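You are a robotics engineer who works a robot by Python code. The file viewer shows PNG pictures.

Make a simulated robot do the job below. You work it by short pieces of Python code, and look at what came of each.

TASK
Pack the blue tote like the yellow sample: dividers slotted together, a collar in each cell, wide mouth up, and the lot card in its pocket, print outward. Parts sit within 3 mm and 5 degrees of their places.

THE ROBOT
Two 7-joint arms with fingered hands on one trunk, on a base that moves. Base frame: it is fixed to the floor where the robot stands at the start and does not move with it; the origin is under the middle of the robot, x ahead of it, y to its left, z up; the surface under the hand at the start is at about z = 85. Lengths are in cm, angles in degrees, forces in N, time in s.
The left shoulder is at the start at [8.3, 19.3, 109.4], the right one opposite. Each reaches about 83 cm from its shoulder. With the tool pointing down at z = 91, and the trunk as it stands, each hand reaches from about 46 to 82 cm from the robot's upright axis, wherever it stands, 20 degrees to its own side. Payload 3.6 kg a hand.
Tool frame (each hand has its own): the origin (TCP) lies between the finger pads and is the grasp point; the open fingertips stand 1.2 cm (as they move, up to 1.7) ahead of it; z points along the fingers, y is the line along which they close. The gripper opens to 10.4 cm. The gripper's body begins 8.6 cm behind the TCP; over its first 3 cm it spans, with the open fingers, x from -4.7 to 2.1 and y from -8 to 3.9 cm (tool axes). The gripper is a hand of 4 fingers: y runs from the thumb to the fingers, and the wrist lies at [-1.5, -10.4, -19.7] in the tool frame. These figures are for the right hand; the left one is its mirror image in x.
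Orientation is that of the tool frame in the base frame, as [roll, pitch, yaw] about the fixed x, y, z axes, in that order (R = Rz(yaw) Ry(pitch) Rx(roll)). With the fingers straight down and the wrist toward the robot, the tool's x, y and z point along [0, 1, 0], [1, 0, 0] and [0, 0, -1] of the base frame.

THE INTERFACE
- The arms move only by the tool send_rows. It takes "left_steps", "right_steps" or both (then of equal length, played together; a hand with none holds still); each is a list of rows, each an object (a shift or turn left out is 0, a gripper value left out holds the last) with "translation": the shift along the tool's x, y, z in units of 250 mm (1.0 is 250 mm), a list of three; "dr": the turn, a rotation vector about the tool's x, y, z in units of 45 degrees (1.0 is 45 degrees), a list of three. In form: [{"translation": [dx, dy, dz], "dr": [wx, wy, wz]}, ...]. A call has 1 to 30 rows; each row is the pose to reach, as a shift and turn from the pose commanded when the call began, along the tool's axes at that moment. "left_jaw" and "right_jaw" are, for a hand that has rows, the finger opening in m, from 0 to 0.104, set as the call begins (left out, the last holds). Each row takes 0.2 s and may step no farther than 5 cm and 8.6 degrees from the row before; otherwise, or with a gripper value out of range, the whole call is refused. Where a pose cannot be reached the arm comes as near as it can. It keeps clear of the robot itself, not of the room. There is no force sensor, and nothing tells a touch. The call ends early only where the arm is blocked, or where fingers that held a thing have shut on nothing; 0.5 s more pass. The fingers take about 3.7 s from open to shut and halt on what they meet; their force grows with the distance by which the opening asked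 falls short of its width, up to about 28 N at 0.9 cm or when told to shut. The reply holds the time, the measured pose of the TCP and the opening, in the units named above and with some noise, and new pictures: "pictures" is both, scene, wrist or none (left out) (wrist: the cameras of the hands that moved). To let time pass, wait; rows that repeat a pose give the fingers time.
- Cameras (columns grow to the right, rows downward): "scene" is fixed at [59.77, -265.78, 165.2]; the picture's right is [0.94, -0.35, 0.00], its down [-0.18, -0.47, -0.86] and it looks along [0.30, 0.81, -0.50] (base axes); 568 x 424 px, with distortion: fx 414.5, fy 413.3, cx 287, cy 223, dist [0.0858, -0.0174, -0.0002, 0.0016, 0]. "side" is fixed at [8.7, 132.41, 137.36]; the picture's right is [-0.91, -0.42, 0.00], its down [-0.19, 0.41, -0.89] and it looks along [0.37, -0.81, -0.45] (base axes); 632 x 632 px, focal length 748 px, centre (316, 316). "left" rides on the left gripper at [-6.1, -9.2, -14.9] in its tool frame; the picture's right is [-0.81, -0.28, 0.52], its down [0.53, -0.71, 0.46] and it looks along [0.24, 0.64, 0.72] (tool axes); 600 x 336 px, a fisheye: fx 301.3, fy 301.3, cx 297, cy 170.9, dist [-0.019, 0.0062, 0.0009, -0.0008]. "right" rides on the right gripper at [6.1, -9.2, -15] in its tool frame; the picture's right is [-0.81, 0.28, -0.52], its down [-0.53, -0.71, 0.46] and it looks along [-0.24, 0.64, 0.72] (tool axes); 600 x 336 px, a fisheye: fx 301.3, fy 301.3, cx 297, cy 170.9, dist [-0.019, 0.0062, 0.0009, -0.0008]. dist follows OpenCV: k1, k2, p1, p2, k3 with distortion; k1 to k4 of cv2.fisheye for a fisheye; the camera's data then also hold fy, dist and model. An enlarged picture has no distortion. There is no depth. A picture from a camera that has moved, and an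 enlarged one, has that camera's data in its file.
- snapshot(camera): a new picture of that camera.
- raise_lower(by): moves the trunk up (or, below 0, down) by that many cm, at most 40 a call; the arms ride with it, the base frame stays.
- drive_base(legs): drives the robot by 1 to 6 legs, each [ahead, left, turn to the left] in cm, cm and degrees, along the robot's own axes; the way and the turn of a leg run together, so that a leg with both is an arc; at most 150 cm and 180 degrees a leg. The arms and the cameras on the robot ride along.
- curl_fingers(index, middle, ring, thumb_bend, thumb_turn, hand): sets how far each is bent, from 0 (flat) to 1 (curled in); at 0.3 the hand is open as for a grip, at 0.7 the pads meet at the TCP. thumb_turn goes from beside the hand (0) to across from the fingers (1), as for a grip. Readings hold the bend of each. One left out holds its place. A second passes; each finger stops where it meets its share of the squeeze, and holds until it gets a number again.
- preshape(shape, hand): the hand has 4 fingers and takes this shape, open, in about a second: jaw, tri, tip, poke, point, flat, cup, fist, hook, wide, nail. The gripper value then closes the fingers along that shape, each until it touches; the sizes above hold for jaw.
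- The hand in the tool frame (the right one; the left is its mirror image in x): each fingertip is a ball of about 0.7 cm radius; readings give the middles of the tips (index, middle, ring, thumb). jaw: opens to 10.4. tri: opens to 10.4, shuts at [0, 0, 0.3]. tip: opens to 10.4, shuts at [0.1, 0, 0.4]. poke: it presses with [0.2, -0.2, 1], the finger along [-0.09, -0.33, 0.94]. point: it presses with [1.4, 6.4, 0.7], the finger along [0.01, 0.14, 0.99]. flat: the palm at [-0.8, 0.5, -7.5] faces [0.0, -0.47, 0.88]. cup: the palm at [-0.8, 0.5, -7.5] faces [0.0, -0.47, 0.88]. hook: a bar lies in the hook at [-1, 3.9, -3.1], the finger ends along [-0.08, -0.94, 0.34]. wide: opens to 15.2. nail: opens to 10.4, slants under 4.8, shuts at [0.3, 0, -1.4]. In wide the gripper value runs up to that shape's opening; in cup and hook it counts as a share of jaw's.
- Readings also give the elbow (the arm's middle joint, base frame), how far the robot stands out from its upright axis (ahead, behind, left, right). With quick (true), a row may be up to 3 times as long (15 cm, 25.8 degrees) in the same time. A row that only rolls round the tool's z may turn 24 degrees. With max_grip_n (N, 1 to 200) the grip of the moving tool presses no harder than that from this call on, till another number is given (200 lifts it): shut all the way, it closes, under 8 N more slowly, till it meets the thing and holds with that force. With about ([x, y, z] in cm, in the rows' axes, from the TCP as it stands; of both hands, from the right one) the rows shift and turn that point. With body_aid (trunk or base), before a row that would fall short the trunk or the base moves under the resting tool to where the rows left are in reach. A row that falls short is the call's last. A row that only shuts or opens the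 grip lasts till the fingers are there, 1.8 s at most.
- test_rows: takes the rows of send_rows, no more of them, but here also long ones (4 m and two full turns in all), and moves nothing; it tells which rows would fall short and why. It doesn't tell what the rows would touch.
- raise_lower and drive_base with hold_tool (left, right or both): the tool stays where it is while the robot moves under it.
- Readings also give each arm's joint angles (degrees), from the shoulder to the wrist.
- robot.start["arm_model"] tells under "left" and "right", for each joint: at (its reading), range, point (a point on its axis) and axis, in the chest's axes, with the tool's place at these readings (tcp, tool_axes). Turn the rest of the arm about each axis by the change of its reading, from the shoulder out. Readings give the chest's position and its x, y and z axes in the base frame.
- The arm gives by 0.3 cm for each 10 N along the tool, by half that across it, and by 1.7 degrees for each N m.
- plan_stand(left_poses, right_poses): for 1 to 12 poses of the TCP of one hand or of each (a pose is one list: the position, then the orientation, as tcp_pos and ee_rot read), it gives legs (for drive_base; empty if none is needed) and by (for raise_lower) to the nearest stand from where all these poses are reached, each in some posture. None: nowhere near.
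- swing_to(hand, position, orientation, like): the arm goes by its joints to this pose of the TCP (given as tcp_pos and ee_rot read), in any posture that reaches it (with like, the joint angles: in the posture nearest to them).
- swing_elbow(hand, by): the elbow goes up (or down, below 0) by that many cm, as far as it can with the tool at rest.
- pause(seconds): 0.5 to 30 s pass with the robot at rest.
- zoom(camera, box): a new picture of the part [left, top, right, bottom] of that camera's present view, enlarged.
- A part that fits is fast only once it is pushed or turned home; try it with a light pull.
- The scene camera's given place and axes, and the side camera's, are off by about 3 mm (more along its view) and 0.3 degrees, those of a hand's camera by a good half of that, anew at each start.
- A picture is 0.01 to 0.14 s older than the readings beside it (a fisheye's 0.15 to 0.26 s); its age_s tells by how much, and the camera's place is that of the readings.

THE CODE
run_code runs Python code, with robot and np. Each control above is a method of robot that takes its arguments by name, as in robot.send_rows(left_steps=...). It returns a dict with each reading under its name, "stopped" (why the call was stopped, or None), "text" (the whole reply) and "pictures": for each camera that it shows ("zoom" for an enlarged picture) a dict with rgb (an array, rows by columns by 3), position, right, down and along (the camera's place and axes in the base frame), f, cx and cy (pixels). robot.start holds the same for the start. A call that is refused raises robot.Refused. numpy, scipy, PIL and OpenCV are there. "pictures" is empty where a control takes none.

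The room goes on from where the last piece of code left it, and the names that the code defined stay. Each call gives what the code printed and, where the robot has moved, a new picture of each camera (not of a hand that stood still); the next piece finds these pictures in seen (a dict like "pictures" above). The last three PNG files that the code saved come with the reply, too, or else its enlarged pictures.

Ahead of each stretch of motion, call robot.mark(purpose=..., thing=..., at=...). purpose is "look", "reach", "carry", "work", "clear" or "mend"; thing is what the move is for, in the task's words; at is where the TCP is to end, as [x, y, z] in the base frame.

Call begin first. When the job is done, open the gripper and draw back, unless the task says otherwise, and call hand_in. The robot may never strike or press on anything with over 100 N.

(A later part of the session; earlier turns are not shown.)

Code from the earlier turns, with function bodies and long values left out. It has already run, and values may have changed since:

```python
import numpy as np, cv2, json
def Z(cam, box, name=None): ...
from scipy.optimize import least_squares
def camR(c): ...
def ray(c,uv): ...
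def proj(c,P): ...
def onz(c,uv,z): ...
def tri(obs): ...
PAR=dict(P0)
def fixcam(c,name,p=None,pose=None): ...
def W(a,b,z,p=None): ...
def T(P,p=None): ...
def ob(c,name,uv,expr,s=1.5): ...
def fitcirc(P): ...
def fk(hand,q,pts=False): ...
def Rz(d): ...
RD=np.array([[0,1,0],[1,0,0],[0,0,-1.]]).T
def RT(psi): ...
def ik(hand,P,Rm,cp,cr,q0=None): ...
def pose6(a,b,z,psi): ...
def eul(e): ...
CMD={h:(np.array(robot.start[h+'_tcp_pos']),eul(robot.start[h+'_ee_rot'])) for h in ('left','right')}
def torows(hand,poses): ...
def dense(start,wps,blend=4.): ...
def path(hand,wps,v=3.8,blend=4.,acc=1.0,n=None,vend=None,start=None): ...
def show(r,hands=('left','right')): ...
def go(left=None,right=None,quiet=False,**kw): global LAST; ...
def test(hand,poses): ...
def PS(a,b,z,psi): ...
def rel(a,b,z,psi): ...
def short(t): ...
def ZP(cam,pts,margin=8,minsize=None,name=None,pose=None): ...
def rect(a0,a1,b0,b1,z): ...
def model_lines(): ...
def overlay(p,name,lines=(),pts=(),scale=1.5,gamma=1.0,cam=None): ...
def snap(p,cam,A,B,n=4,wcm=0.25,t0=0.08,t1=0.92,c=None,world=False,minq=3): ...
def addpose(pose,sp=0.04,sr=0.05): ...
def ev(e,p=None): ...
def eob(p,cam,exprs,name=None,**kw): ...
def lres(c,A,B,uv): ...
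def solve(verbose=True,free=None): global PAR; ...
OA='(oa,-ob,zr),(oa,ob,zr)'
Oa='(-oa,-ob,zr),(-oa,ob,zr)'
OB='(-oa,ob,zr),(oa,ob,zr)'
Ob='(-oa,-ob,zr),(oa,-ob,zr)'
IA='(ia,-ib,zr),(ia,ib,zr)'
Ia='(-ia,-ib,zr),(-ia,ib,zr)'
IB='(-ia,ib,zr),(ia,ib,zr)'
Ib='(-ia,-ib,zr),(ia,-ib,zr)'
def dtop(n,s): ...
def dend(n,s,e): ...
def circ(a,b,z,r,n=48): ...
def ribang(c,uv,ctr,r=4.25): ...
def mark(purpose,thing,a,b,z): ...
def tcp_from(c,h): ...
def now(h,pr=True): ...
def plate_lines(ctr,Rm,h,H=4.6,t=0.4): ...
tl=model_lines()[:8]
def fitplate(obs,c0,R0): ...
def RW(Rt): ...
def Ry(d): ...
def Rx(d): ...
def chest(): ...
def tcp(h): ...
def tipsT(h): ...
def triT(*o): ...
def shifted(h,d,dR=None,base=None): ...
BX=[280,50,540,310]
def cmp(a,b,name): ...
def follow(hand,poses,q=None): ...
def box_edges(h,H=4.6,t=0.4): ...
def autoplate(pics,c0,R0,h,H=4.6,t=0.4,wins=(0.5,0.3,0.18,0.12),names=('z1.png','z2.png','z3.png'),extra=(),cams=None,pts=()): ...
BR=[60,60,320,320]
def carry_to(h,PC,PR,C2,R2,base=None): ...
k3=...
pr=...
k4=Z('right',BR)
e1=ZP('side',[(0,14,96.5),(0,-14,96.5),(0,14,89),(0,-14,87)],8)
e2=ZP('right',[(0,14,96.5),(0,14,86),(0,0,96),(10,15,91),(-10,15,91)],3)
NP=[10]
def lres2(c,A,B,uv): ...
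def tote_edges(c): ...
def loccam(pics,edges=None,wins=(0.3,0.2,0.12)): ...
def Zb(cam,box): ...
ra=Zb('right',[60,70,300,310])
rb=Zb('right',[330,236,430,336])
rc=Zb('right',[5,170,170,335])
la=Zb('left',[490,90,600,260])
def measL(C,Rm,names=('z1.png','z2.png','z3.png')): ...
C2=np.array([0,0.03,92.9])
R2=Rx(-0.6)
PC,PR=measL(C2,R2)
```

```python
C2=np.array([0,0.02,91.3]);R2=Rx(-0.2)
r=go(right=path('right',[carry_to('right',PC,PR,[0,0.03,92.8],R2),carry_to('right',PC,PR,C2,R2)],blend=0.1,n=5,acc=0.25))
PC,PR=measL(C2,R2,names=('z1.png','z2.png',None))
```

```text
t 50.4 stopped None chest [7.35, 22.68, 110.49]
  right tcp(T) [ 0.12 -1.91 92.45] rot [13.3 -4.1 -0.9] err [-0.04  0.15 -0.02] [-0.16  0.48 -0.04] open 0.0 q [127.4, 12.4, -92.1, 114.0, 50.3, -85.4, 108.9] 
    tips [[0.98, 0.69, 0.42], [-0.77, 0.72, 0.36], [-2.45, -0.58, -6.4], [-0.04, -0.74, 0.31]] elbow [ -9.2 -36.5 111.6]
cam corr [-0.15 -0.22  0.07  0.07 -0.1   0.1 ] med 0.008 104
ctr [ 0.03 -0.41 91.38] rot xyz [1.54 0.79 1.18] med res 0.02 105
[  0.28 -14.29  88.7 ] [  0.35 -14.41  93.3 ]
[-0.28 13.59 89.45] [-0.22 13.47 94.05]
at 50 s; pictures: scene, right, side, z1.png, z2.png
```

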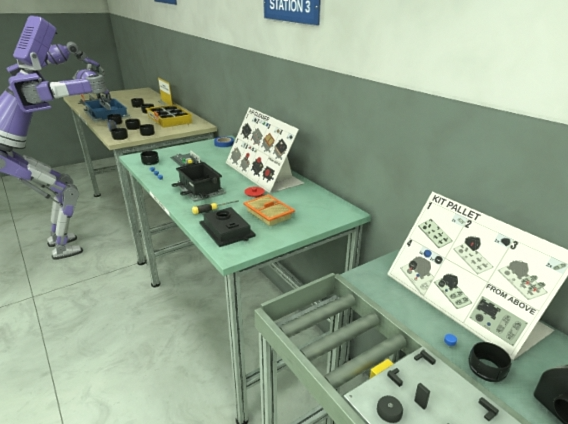

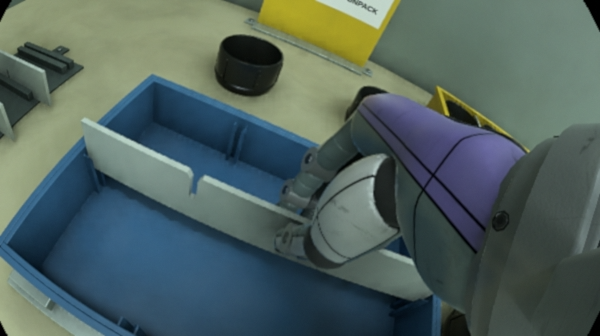

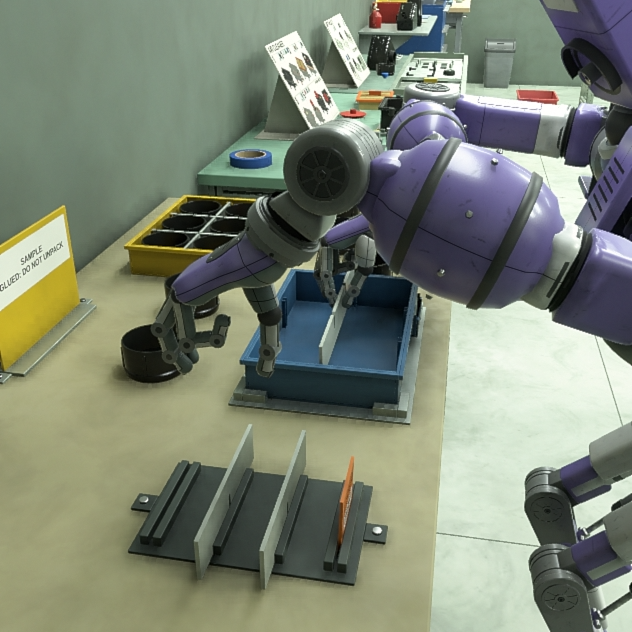

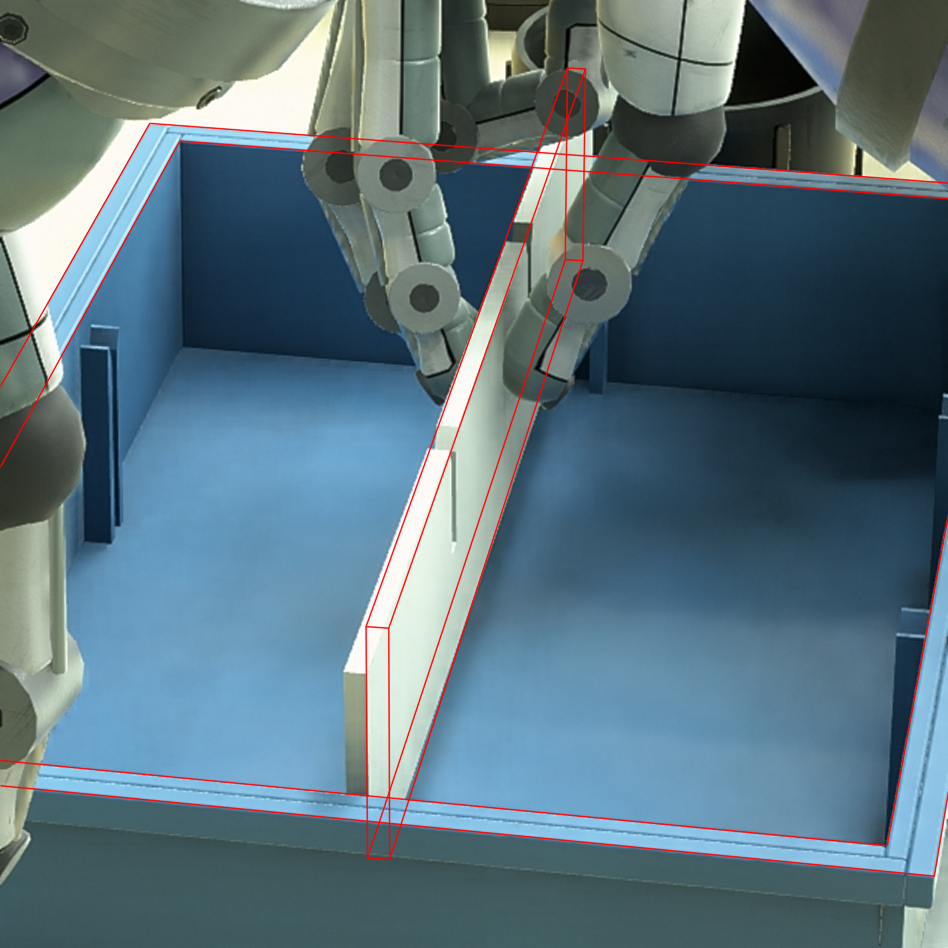

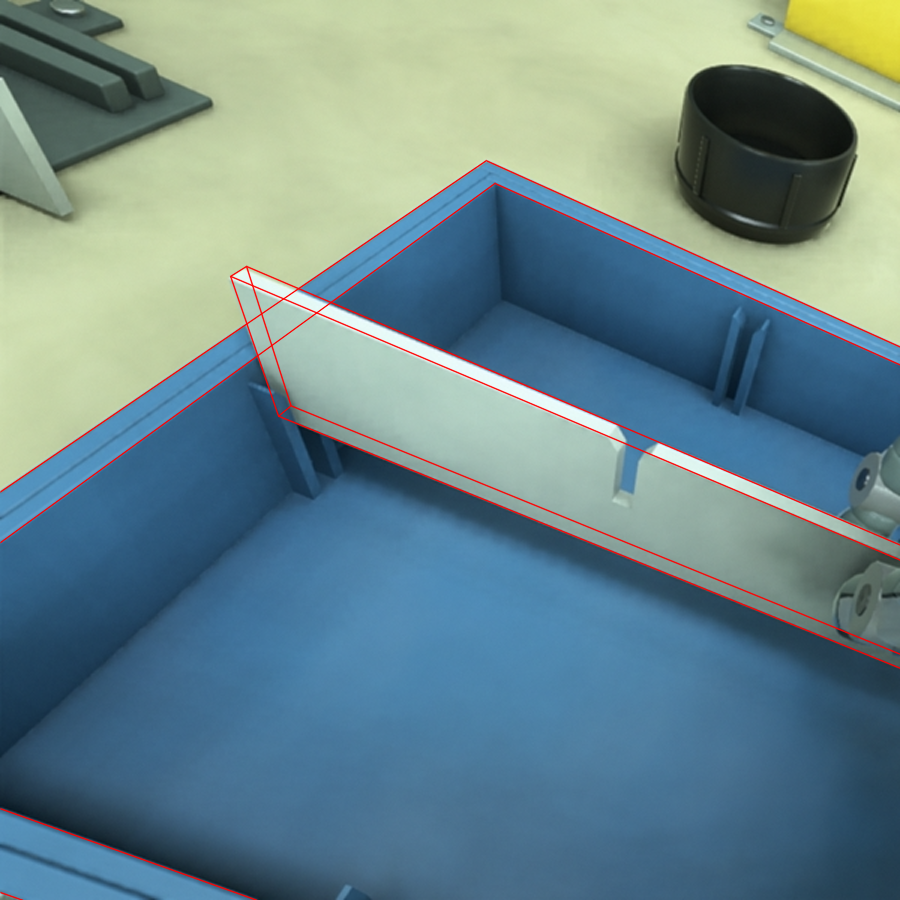

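```python
def measL(C,Rm,names=('z1.png','z2.png','z3.png'),wins=(0.22,0.15,0.1)):
    e1=ZP('side',[(0,14,C[2]+2.5),(0,-14,C[2]+2.5),(0,14,89),(0,-14,87)],8)
    ra=Zb('right',[50,50,300,300]); rb=Zb('right',[350,236,450,336]); rc=Zb('right',[5,170,170,335]); loccam([ra,rb,rc])
    C,Rm=autoplate([e1,ra,rb],C,Rm,13.95,wins=wins,extra=tl,names=names)
    for y in (-13.95,13.95): print((C+Rm@[0,y,-2.3]).round(2),(C+Rm@[0,y,2.3]).round(2))
    return C,Rm
PC,PR=measL(np.array([0.08,0.05,91.3]),Rx(-0.4),names=(None,None,'z3.png'))
if np.abs(PC[:2]).max()<0.2:
    r=go(right=path('right',[shifted('right',[-PC[0]*0.7,-PC[1]*0.7,88.02-PC[2]])],n=7,acc=0.3))
    PC,PR=measL(np.array([0,0,88.15]),np.eye(3))
```

```text
cam corr [-0.15 -0.22  0.07  0.07 -0.09  0.1 ] med 0.008 104
ctr [ 0.02 -0.11 91.41] rot xyz [-0.36  1.12  0.17] med res 0.005 100
[  0.02 -14.07  89.2 ] [  0.11 -14.04  93.8 ]
[-0.07 13.83 89.03] [ 0.02 13.86 93.63]
t 52.1 stopped None chest [7.39, 22.74, 110.58]
  right tcp(T) [ 0.13 -1.9  89.21] rot [13.4 -4.2 -0.9] err [-0.02  0.08  0.13] [-0.06  0.38 -0.06] open 0.0 q [124.4, 12.3, -95.6, 114.0, 45.8, -83.5, 110.9] 
    tips [[0.98, 0.69, 0.42], [-0.77, 0.72, 0.36], [-2.45, -0.58, -6.4], [-0.04, -0.74, 0.31]] elbow [ -8.9 -36.4 110.2]
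cam corr [-0.14 -0.16 -0.03 -0.01 -0.03  0.04] med 0.006 90
ctr [ 0.06  0.   88.1 ] rot xyz [0.21 1.   0.1 ] med res 0.005 94
[  0.05 -13.94  85.75] [  0.13 -13.96  90.35]
[-0.   13.96 85.85] [ 0.08 13.94 90.45]
at 52 s; pictures: scene, right, side, z1.png, z2.png, z3.png
```

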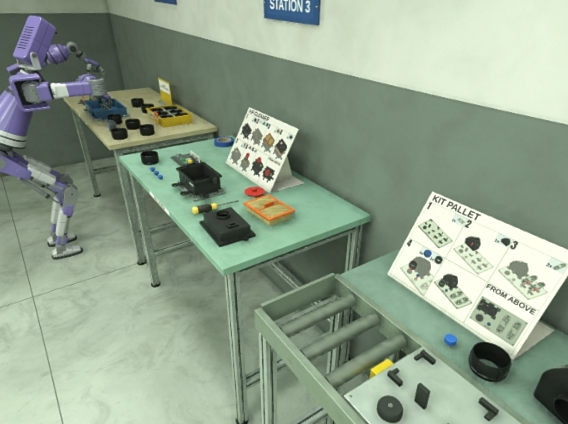

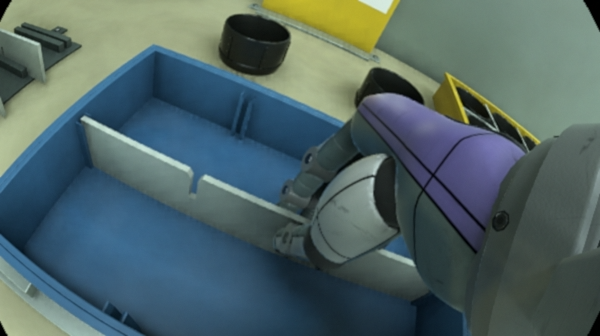

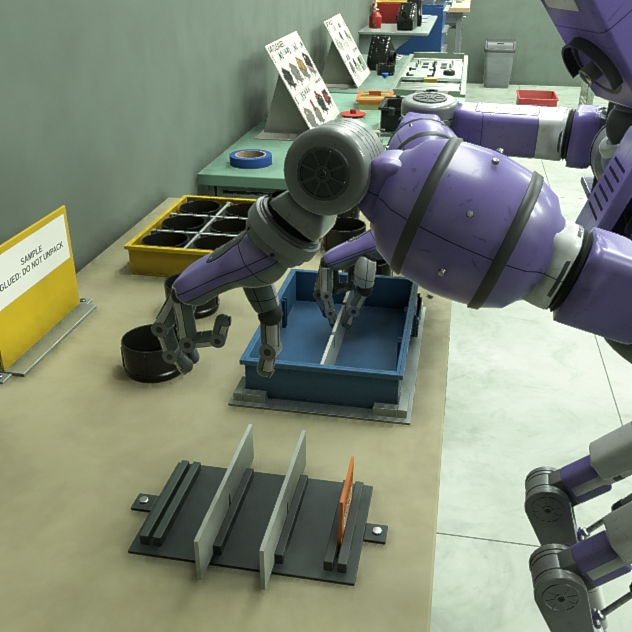

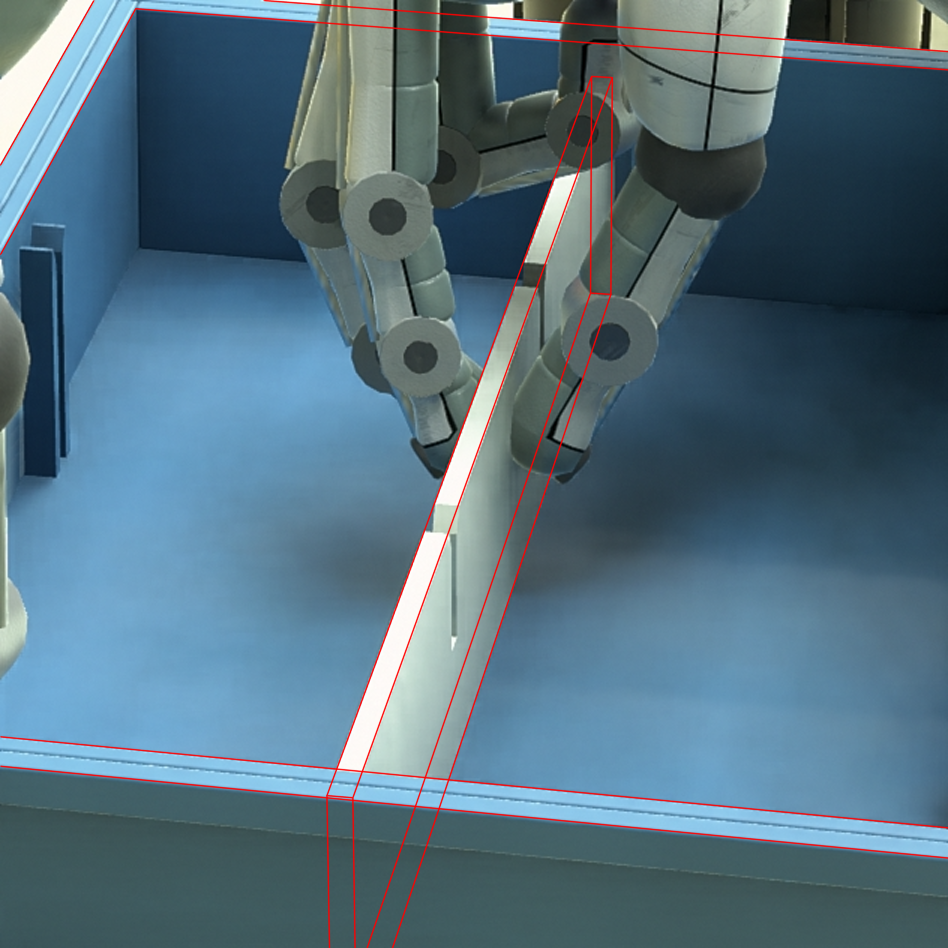

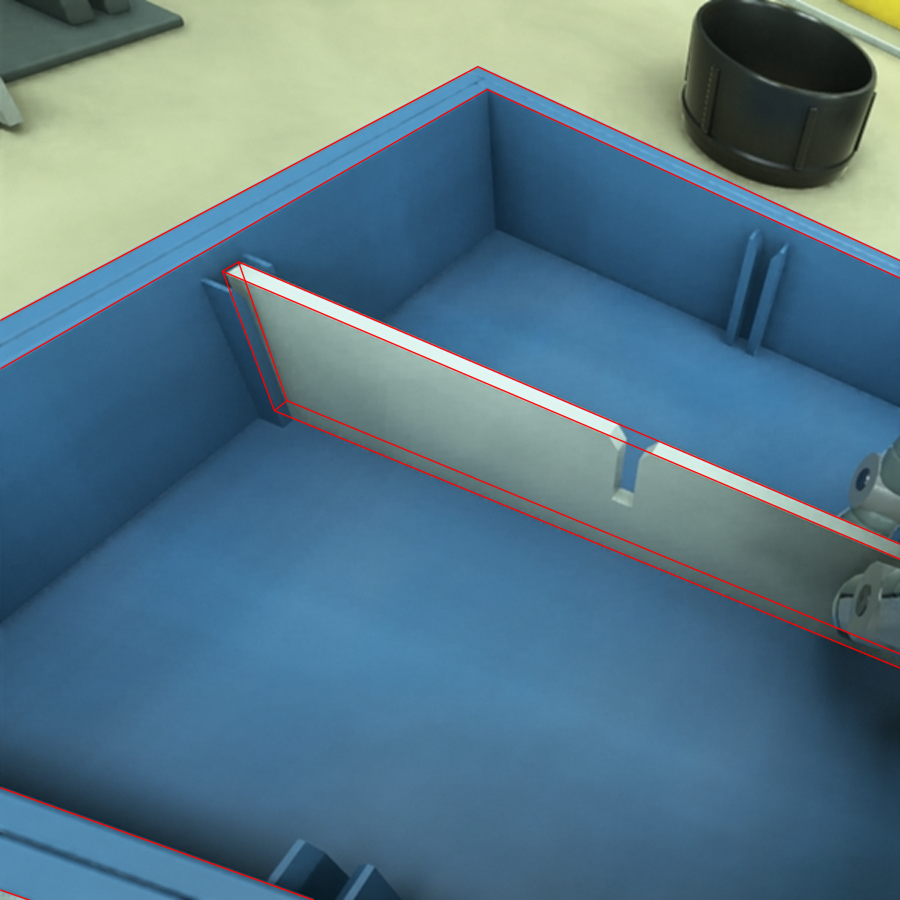

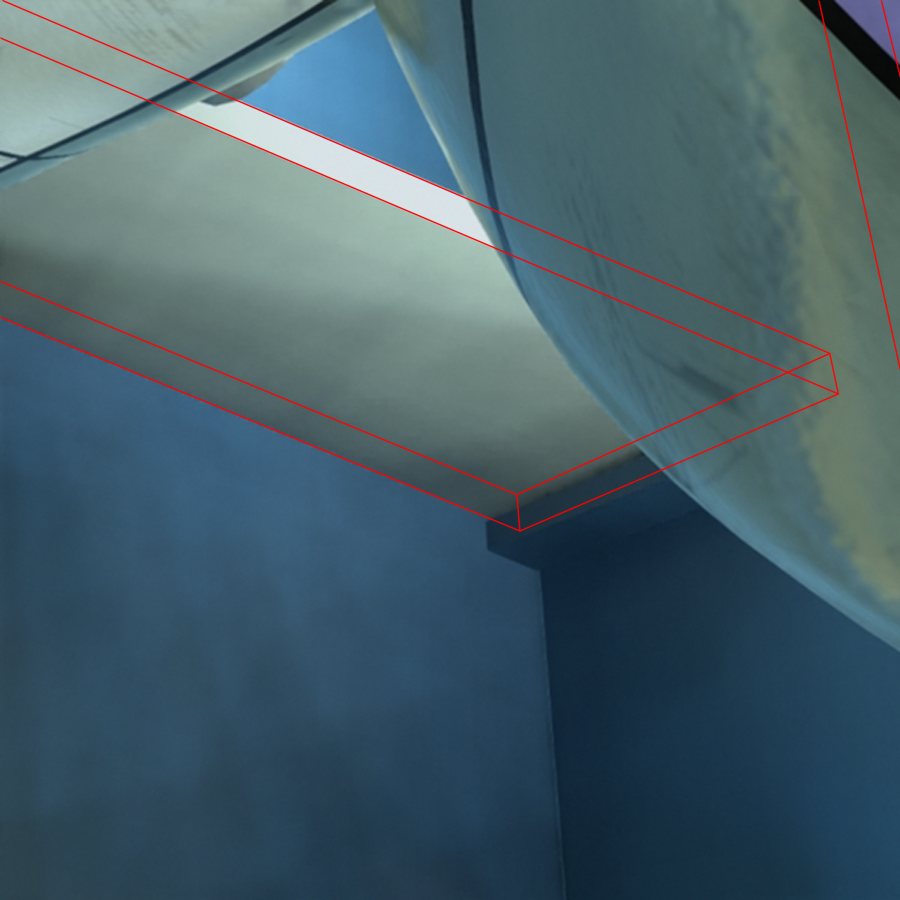

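```python
RP4=Ry(-4)@RD
def PT(a,b,z,psi,Rb=None): return (W(a,b,z),RW(Rz(psi)@(RP4 if Rb is None else Rb)))
seq=[PT(5.55,38.3,92,0),PT(5.55,38.3,88.8,0),PT(5.55,38.3,97,0),PT(2.3,-4.75,97,-90),PT(2.3,-4.75,89.2,-90),PT(2.3,-4.75,95,-90),PT(-0.45,38.3,95,0),PT(-0.45,38.3,88.8,0),PT(-0.45,38.3,97,0),PT(2.3,4.75,97,-90),PT(2.3,4.75,89.2,-90),PT(2.3,4.75,96,-90),PS(24,9.4,96,-8),PS(24,9.4,89.4,-8),PS(24,9.4,97,-8),PS(-4.75,9.5,97,-45),PS(-4.75,9.5,90,-45)]
print(test('left',seq))
for o in follow('left',seq): print(o)
```

```text
every row is in reach
left fingertips at the last pose, as now bent (base frame): [[40.5, 50.9, 89.7], [41.4, 52.4, 89.7], [38.5, 56.0, 95.7], [34.6, 55.6, 89.8]]
(array([-47.,  93.,  82.,  87.,  90., -51.,   0.]), array([-35. ,  37. , 109.9]), array([ -6.2,  39.8, 111. ]), array([ -2.6,  39.8, 106.8]), np.float64(0.01))
(array([-50.,  93.,  79.,  87.,  90., -45.,   0.]), array([-35. ,  37. , 109.5]), array([ -6.2,  39.8, 107.8]), array([ -2.6,  39.8, 103.6]), np.float64(0.0))
(array([-42.,  94.,  86.,  85.,  90., -60.,   0.]), array([-34.6,  36.9, 110.6]), array([ -6.2,  39.8, 115.9]), array([ -2.6,  39.8, 111.8]), np.float64(0.01))
(array([-54., 132.,  98.,  97., 120., -68., -43.]), array([-16.6,  27. , 111. ]), array([  3.8,   7. , 116. ]), array([  3.8,   3.4, 111.8]), np.float64(0.03))
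(array([-62., 132.,  95.,  98., 116., -61., -47.]), array([-16.9,  27.3, 107.7]), array([  3.8,   7. , 108.1]), array([  3.8,   3.4, 104. ]), np.float64(0.0))
(array([-56., 132.,  97.,  98., 119., -66., -44.]), array([-16.7,  27.1, 110.1]), array([  3.8,   7.1, 113.9]), array([  3.8,   3.4, 109.8]), np.float64(0.0))
(array([-57.,  83.,  98.,  98.,  91., -57.,   1.]), array([-40.8,  37.3, 109.9]), array([-12.2,  39.9, 114. ]), array([ -8.6,  39.8, 109.8]), np.float64(0.04))
(array([-61.,  82.,  91.,  98.,  89., -45.,   1.]), array([-41. ,  37.3, 109.6]), array([-12.2,  39.8, 107.8]), array([ -8.6,  39.8, 103.6]), np.float64(0.01))
(array([-55.,  83., 100.,  97.,  91., -61.,   1.]), array([-40.5,  37.3, 110. ]), array([-12.3,  39.8, 115.9]), array([ -8.6,  39.8, 111.8]), np.float64(0.01))
(array([-62., 123., 108.,  94., 121., -79., -53.]), array([-20.5,  30.7, 108.8]), array([  3.8,  16.5, 116. ]), array([  3.8,  12.9, 111.8]), np.float64(0.03))
(array([-66., 121., 100.,  95., 120., -69., -60.]), array([-21.2,  31.1, 107.1]), array([  3.8,  16.5, 108.1]), array([  3.8,  12.9, 104. ]), np.float64(0.01))
(array([-59., 122., 102.,  94., 123., -76., -55.]), array([-20.8,  30.9, 109.5]), array([  3.8,  16.6, 114.9]), array([  3.8,  12.9, 110.8]), np.float64(0.0))
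(array([-51., 143.,  91.,  62.,  80., -61.,  20.]), array([-13.1,  22.2, 112.4]), array([ 13.9,  12.4, 115.7]), array([ 17.2,  11.9, 111.3]), np.float64(0.05))
(array([-57., 142.,  89.,  64.,  77., -55.,  23.]), array([-13.2,  22.5, 109.4]), array([ 13.9,  12.3, 109.1]), array([ 17.1,  11.9, 104.7]), np.float64(0.01))
(array([-50., 143.,  92.,  62.,  80., -62.,  20.]), array([-13.1,  22.1, 112.8]), array([ 13.9,  12.3, 116.7]), array([ 17.1,  11.9, 112.3]), np.float64(0.01))
(array([-48.,  98.,  96., 127.,  99., -64.,   2.]), array([-32.5,  36.5, 110.9]), array([-11. ,  17.9, 116.7]), array([ -8.7,  15.6, 112.3]), np.float64(0.03))
(array([-56.,  97.,  89., 129.,  90., -53.,   1.]), array([-33.2,  36.6, 109.6]), array([-11.1,  17.9, 109.7]), array([ -8.7,  15.6, 105.3]), np.float64(0.01))
at 52 s; pictures: scene, side
```

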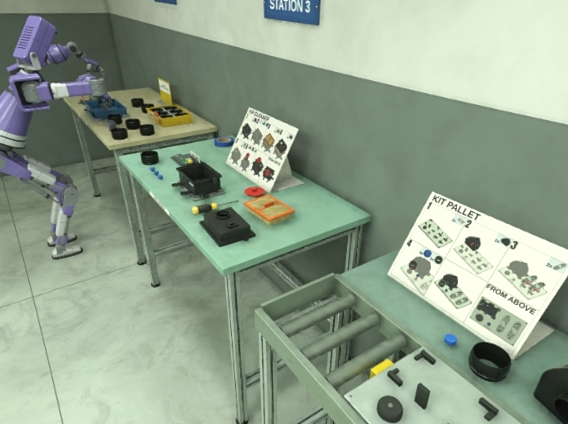

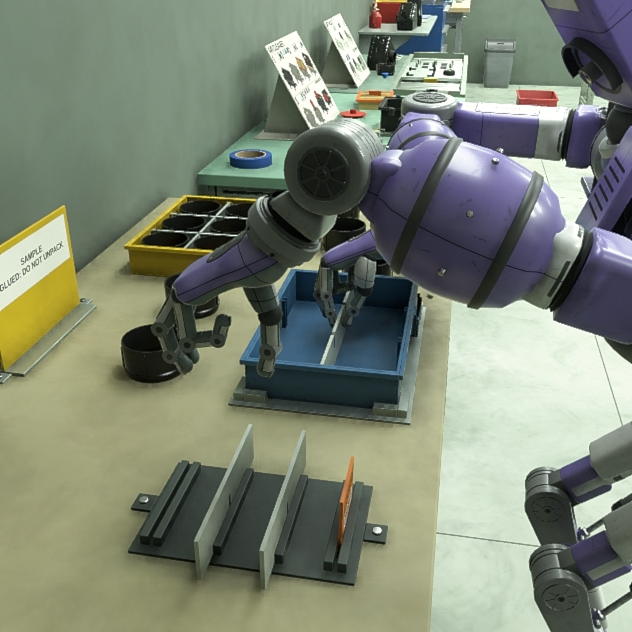

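```python
mark('clear','long divider',-0.9,-24.9,104)
r=go(right=[CMD['right']],right_jaw=0.016,quiet=True)
pr=path('right',[shifted('right',[0,-0.8,8]),PS(-0.9,-24.9,104,54)],blend=[(4,10)],v=3.9,acc=0.9)
pl=path('left',[PT(5.62,38.3,95,0),PT(5.62,38.3,88.7,0)],blend=[(4,2.5)],n=len(pr),acc=0.3)
t1=short(test('right',pr)); print(len(pr),t1)
mark('reach','first short divider',5.62,38.3,88.7)
r=go(pl,pr,left_jaw=0.018,right_jaw=0.104)
tips=tipsT('left'); print(np.array(tips))
e1=ZP('side',[tips[0],tips[1],tips[3],tips[2]],25); e2=ZP('left',[tips[0],tips[1],tips[3]],40)
overlay(e1,'z1.png',model_lines()[16:],tips,scale=1);overlay(e2,'z2.png',model_lines()[16:],tips,scale=1)
```

```text
16 every row is in reach
t 57.1 stopped None chest [7.43, 22.77, 110.53]
  left tcp(T) [ 5.5  38.33 88.77] rot [ 0.1 -3.8  0.1] err [-0.12  0.03  0.07] [0.1  0.2  0.11] open 1.84 q [-48.0, 93.2, 77.4, 86.8, 90.2, -45.7, 0.7] 
    tips [[-0.93, 1.5, 0.41], [0.85, 1.65, 0.36], [2.47, -0.64, -5.5], [0.01, -1.73, 0.29]] elbow [-34.9  37.  109.7]
  right tcp(T) [ -0.77 -24.8  103.94] rot [-0.  -0.1 53.8] err [ 0.13  0.1  -0.06] [ 0.08 -0.06 -0.19] open 9.69 q [135.2, 55.9, -77.3, 114.9, 101.4, -70.8, 8.1] 
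    tips [[0.88, 5.87, 0.3], [-0.8, 5.82, 0.37], [-2.54, -0.76, -5.58], [-0.03, -5.9, 0.07]] elbow [-21.2 -56.7 114.6]
[[ 7.026 37.403 88.459]
 [ 7.168 39.184 88.522]
 [ 4.492 40.789 94.22 ]
 [ 3.793 38.337 88.366]]
at 60 s; pictures: scene, right, left, side, z1.png, z2.png
```

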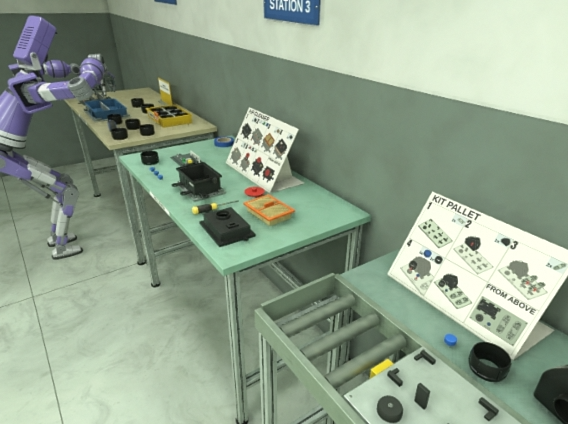

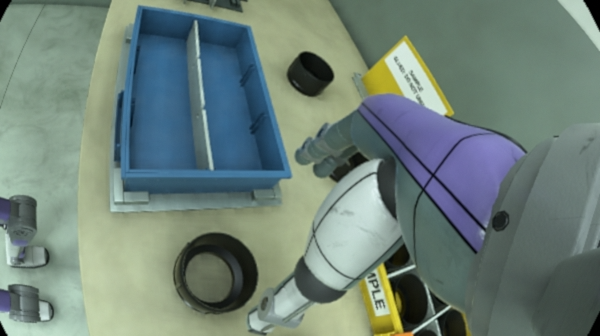

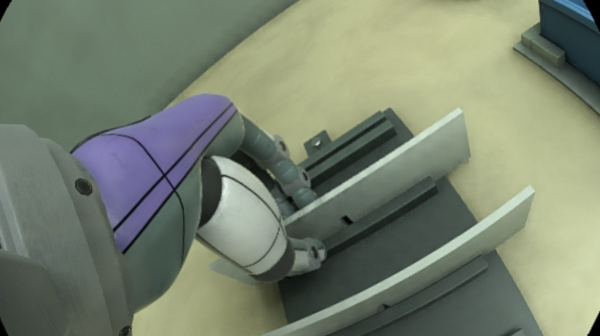

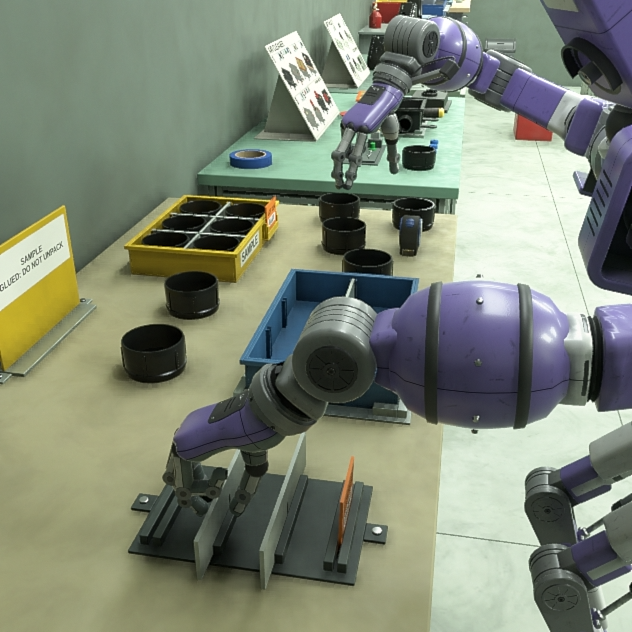

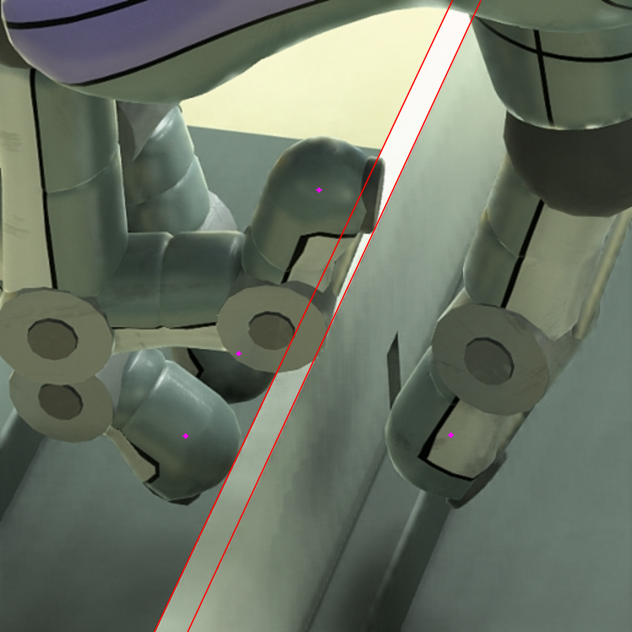

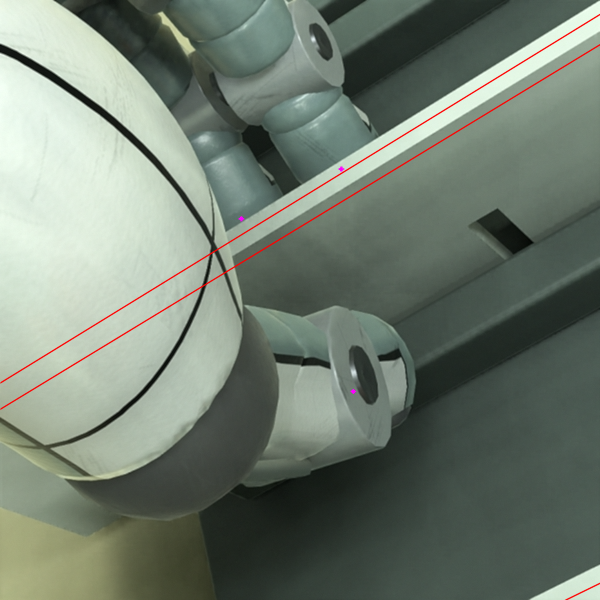

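```python
r=go([CMD['left']]*5,left_jaw=0.0,max_grip_n=5)
h0=Z('left',BX)
mark('carry','first short divider',2.3,-4.75,89.1)
r=go(path('left',[shifted('left',[0,0,1.7])],n=3,acc=0.5))
h1=Z('left',BX); cmp(h0,h1,'z1.png')
```

```text
t 63.8 stopped None chest [7.44, 22.76, 110.53]
  left tcp(T) [ 5.52 38.32 88.79] rot [ 0.1 -3.8  0. ] err [-0.1   0.02  0.09] [0.1  0.2  0.01] open 0.0 q [-48.0, 93.3, 77.4, 86.8, 90.2, -45.7, 0.6] 
    tips [[-0.81, 0.68, 0.38], [0.83, 0.62, 0.4], [2.48, -0.6, -6.31], [-0.01, -0.85, 0.21]] elbow [-34.9  37.  109.7]
t 65.7 stopped None chest [7.44, 22.81, 110.59]
  left tcp(T) [ 5.54 38.37 90.56] rot [ 0.1 -3.8  0. ] err [-0.08  0.07  0.16] [0.1  0.2  0.01] open 0.0 q [-46.0, 93.3, 78.3, 86.6, 90.3, -48.6, 0.4] 
    tips [[-0.81, 0.68, 0.38], [0.83, 0.62, 0.4], [2.51, -0.44, -6.43], [-0.09, -0.92, 0.33]] elbow [-35.   36.8 109.8]
at 67 s; pictures: scene, left, side, z1.png
```

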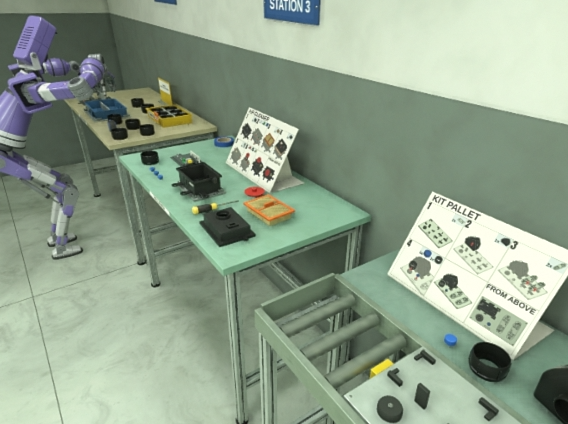

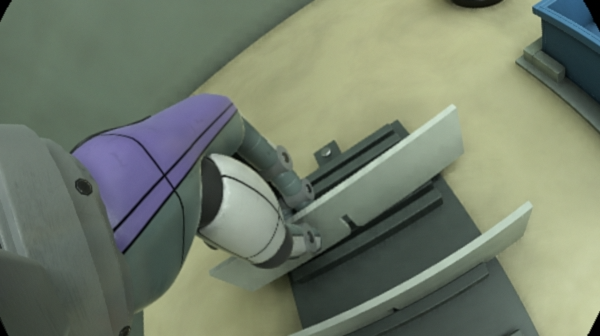

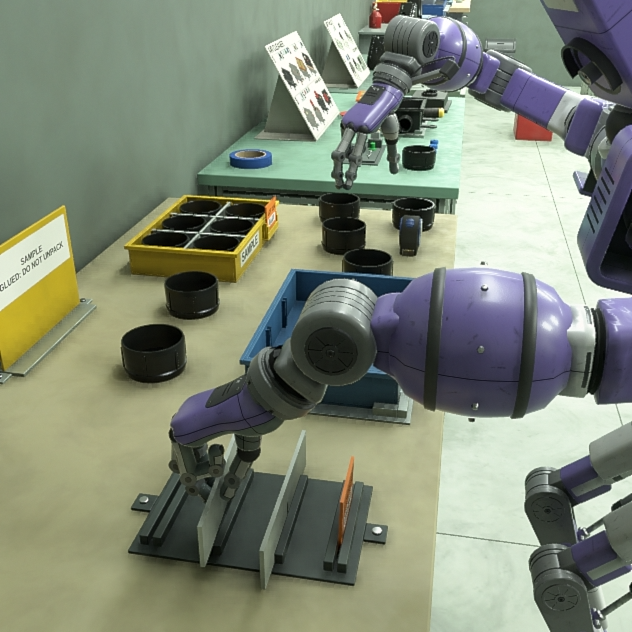

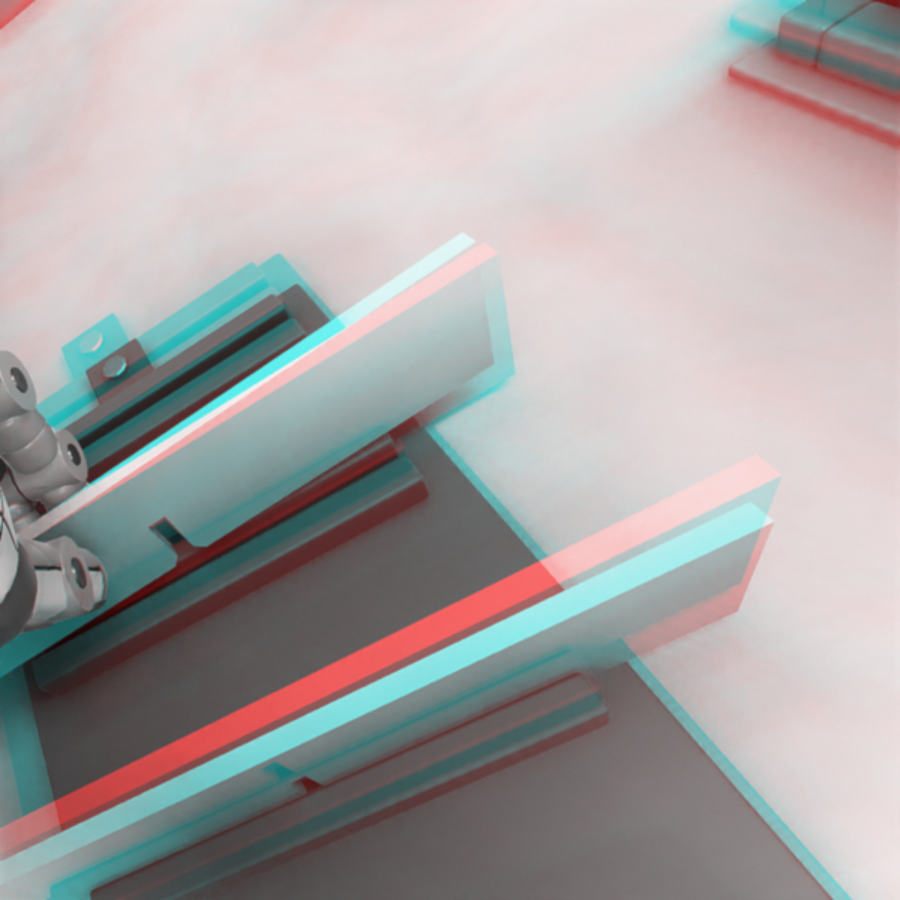

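```python
h2=Z('left',BX); cmp(h1,h2,'z3.png')
c0=np.array([5.6,36,89.45]); R0=Rz(3)@Rx(1)
cs_=[c0+R0@[0,y,z] for y in(-9.2,9.2) for z in(-2.3,2.3)]
e1=ZP('side',cs_,8); e2=Zb('left',[280,60,540,320]); e4=Zb('left',[195,230,300,335]); e3=ZP('scene',cs_,5)
S2E=[tuple(np.array(x,float) for x in ev(e)) for e in (dtop('S2',.2),dtop('S2',-.2),dend('S2',-.2,-1),'(S2a-.2,S2b-Sh,zb),(S2a-.2,S2b-6.5,zb)')]
loccam([e2,e4],edges=S2E)
PC,PR=autoplate([e1,e2,e4,e3],c0,R0,9.2,wins=(0.35,0.25,0.15,0.1),names=('z1.png','z2.png'),extra=model_lines()[20:])
```

```text
cam corr [ 0.03  0.12  0.01 -0.03  0.02  0.03] med 0.005 53
ctr [ 5.69 36.14 89.26] rot xyz [ 1.77 -0.09  3.71] med res 0.005 150
at 72 s; pictures: z3.png, z1.png, z2.png
```

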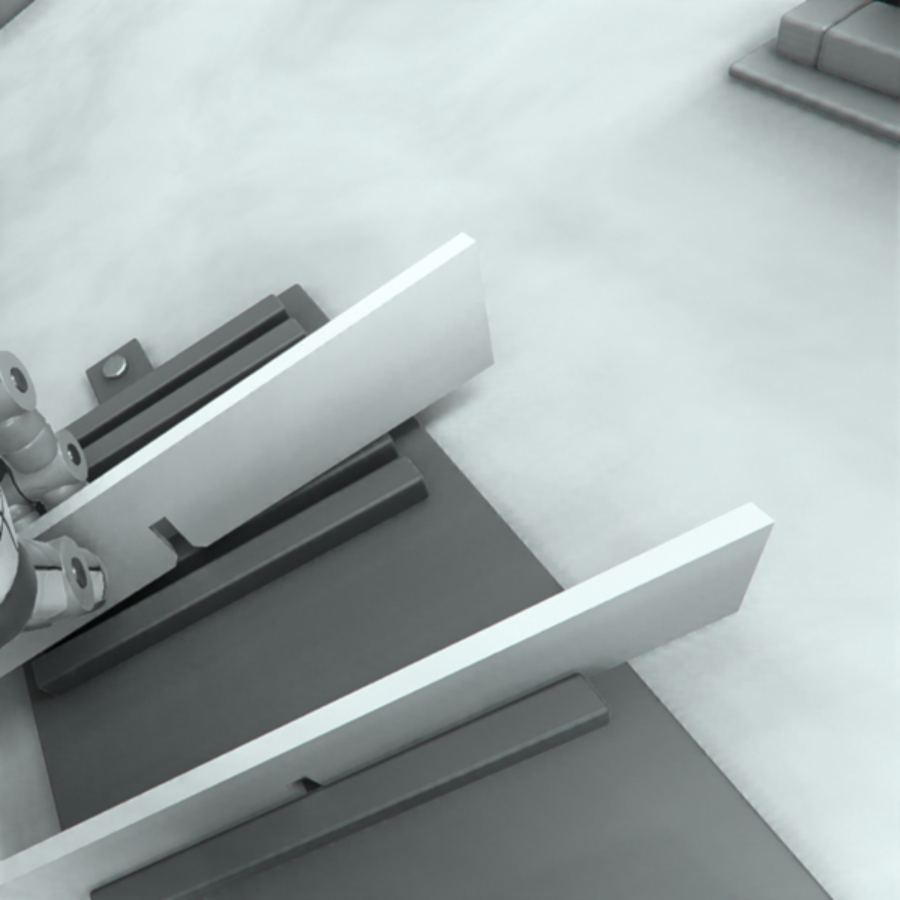

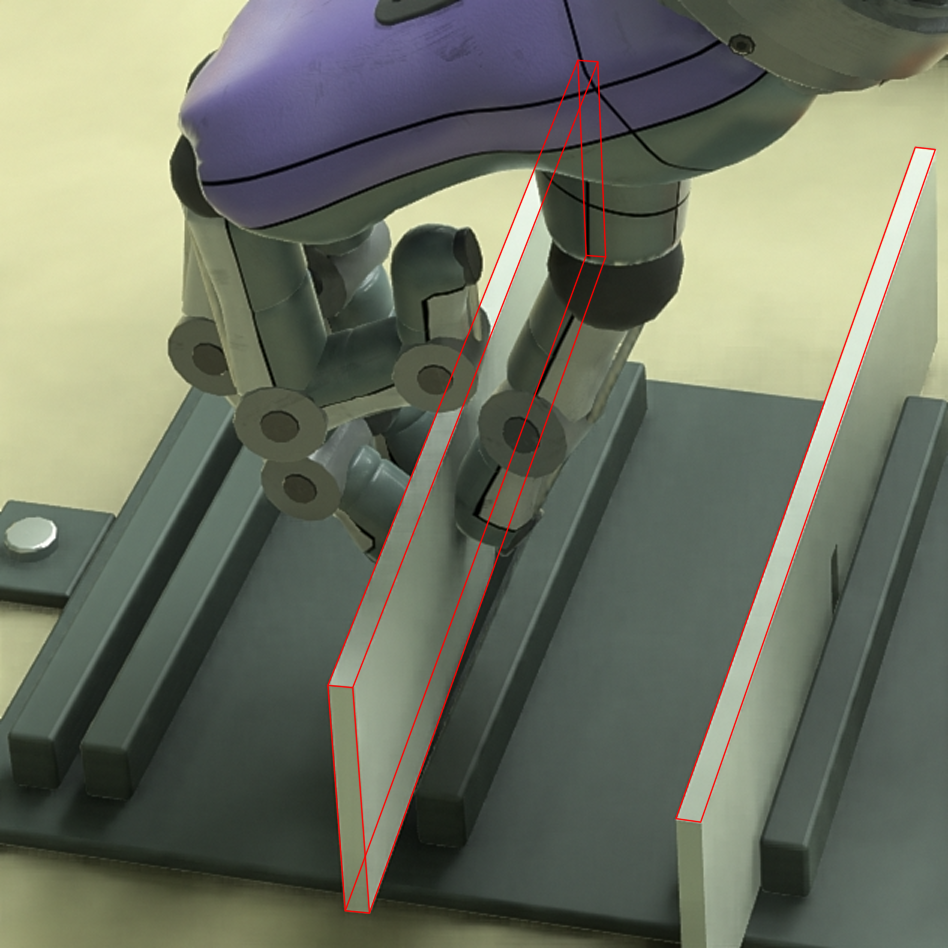

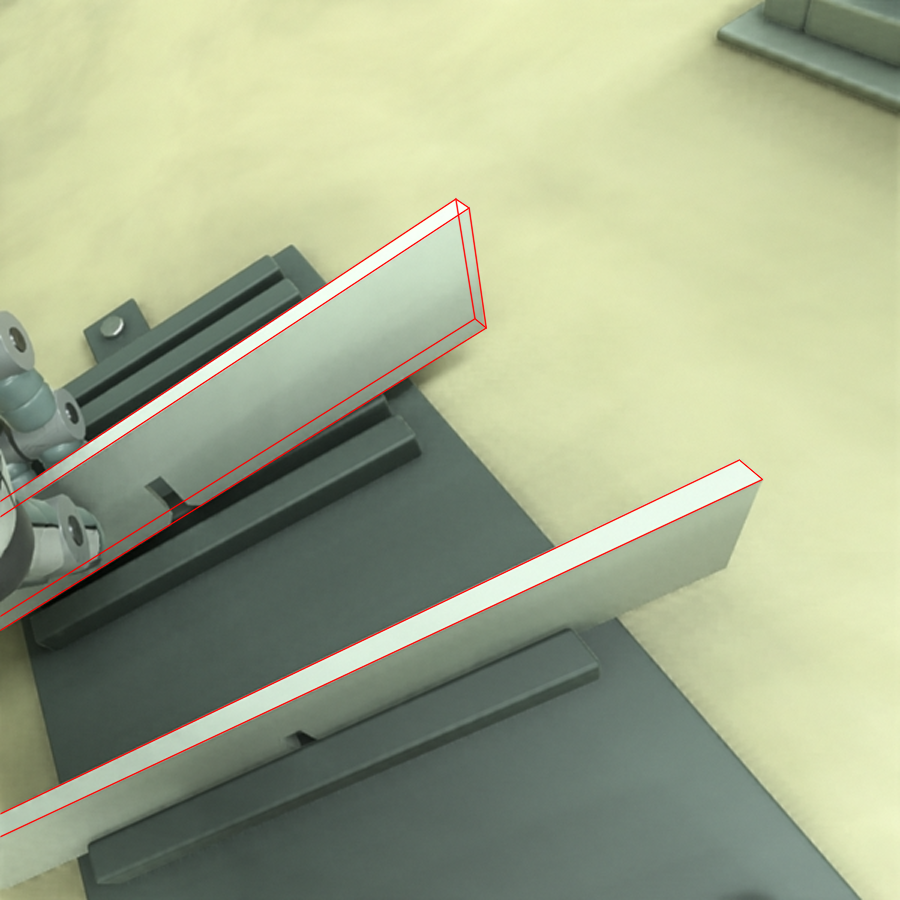

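```python
RS=Rz(-90)
pl=path('left',[carry_to('left',PC,PR,(PC[0],PC[1],95.8),PR),carry_to('left',PC,PR,(0,-4.75,95.8),RS),carry_to('left',PC,PR,(0,-4.75,94.0),RS)],blend=[(2.5,6),(6,1.4)],v=3.4,acc=0.55)
t_=short(test('left',pl+[carry_to('left',PC,PR,(0,-4.75,88),RS)])); print(len(pl),t_)
def measS(C,Rm,names=('z1.png','z2.png','z3.png'),wins=(0.25,0.18,0.1)):
    cs_=[C+Rm@[0,y,z] for y in(-9.2,9.2) for z in(-2.3,2.3)]
    e1=ZP('side',cs_,12); ra=Zb('right',[105,40,295,200]); la=Zb('left',[280,50,540,320]); lb=Zb('left',[175,230,280,335]); lc=Zb('left',[420,160,595,335])
    loccam([ra]); loccam([la,lb,lc])
    C,Rm=autoplate([e1,ra,la,lb],C,Rm,9.2,wins=wins,extra=tl,names=names)
    for y in (-9.2,9.2): print((C+Rm@[0,y,-2.3]).round(2),(C+Rm@[0,y,2.3]).round(2))
    return C,Rm
if t_.startswith('every'):
    r=go(pl)
    PC,PR=measS(np.array([0,-4.75,94.0]),RS,wins=(0.35,0.25,0.18,0.1))
```

```text
28 every row is in reach
t 80.5 stopped None chest [7.32, 22.7, 110.7]
  left tcp(T) [ 1.87 -4.84 95.16] rot [ -1.9  -4.1 -93.3] err [-0.32 -0.01  0.09] [-0.07  0.13  0.33] open 0.0 q [-48.8, 133.7, 86.2, 94.6, 128.0, -64.9, -51.0] 
    tips [[-0.91, 0.78, 0.39], [0.83, 0.62, 0.4], [2.51, -0.44, -6.43], [-0.09, -0.92, 0.33]] elbow [-16.4  26.5 112.8]
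cam corr [-0.03  0.01  0.08  0.08 -0.02  0.1 ] med 0.009 104
cam corr [-0.04  0.09 -0.02 -0.01  0.25  0.01] med 0.013 107
ctr [-0.31 -4.73 94.1 ] rot xyz [ -1.02  -0.35 -90.3 ] med res 0.014 181
[-9.55 -4.69 91.96] [-9.47 -4.67 96.56]
[ 8.84 -4.79 91.64] [ 8.92 -4.77 96.24]
at 84 s; pictures: scene, left, side, z1.png, z2.png, z3.png
```

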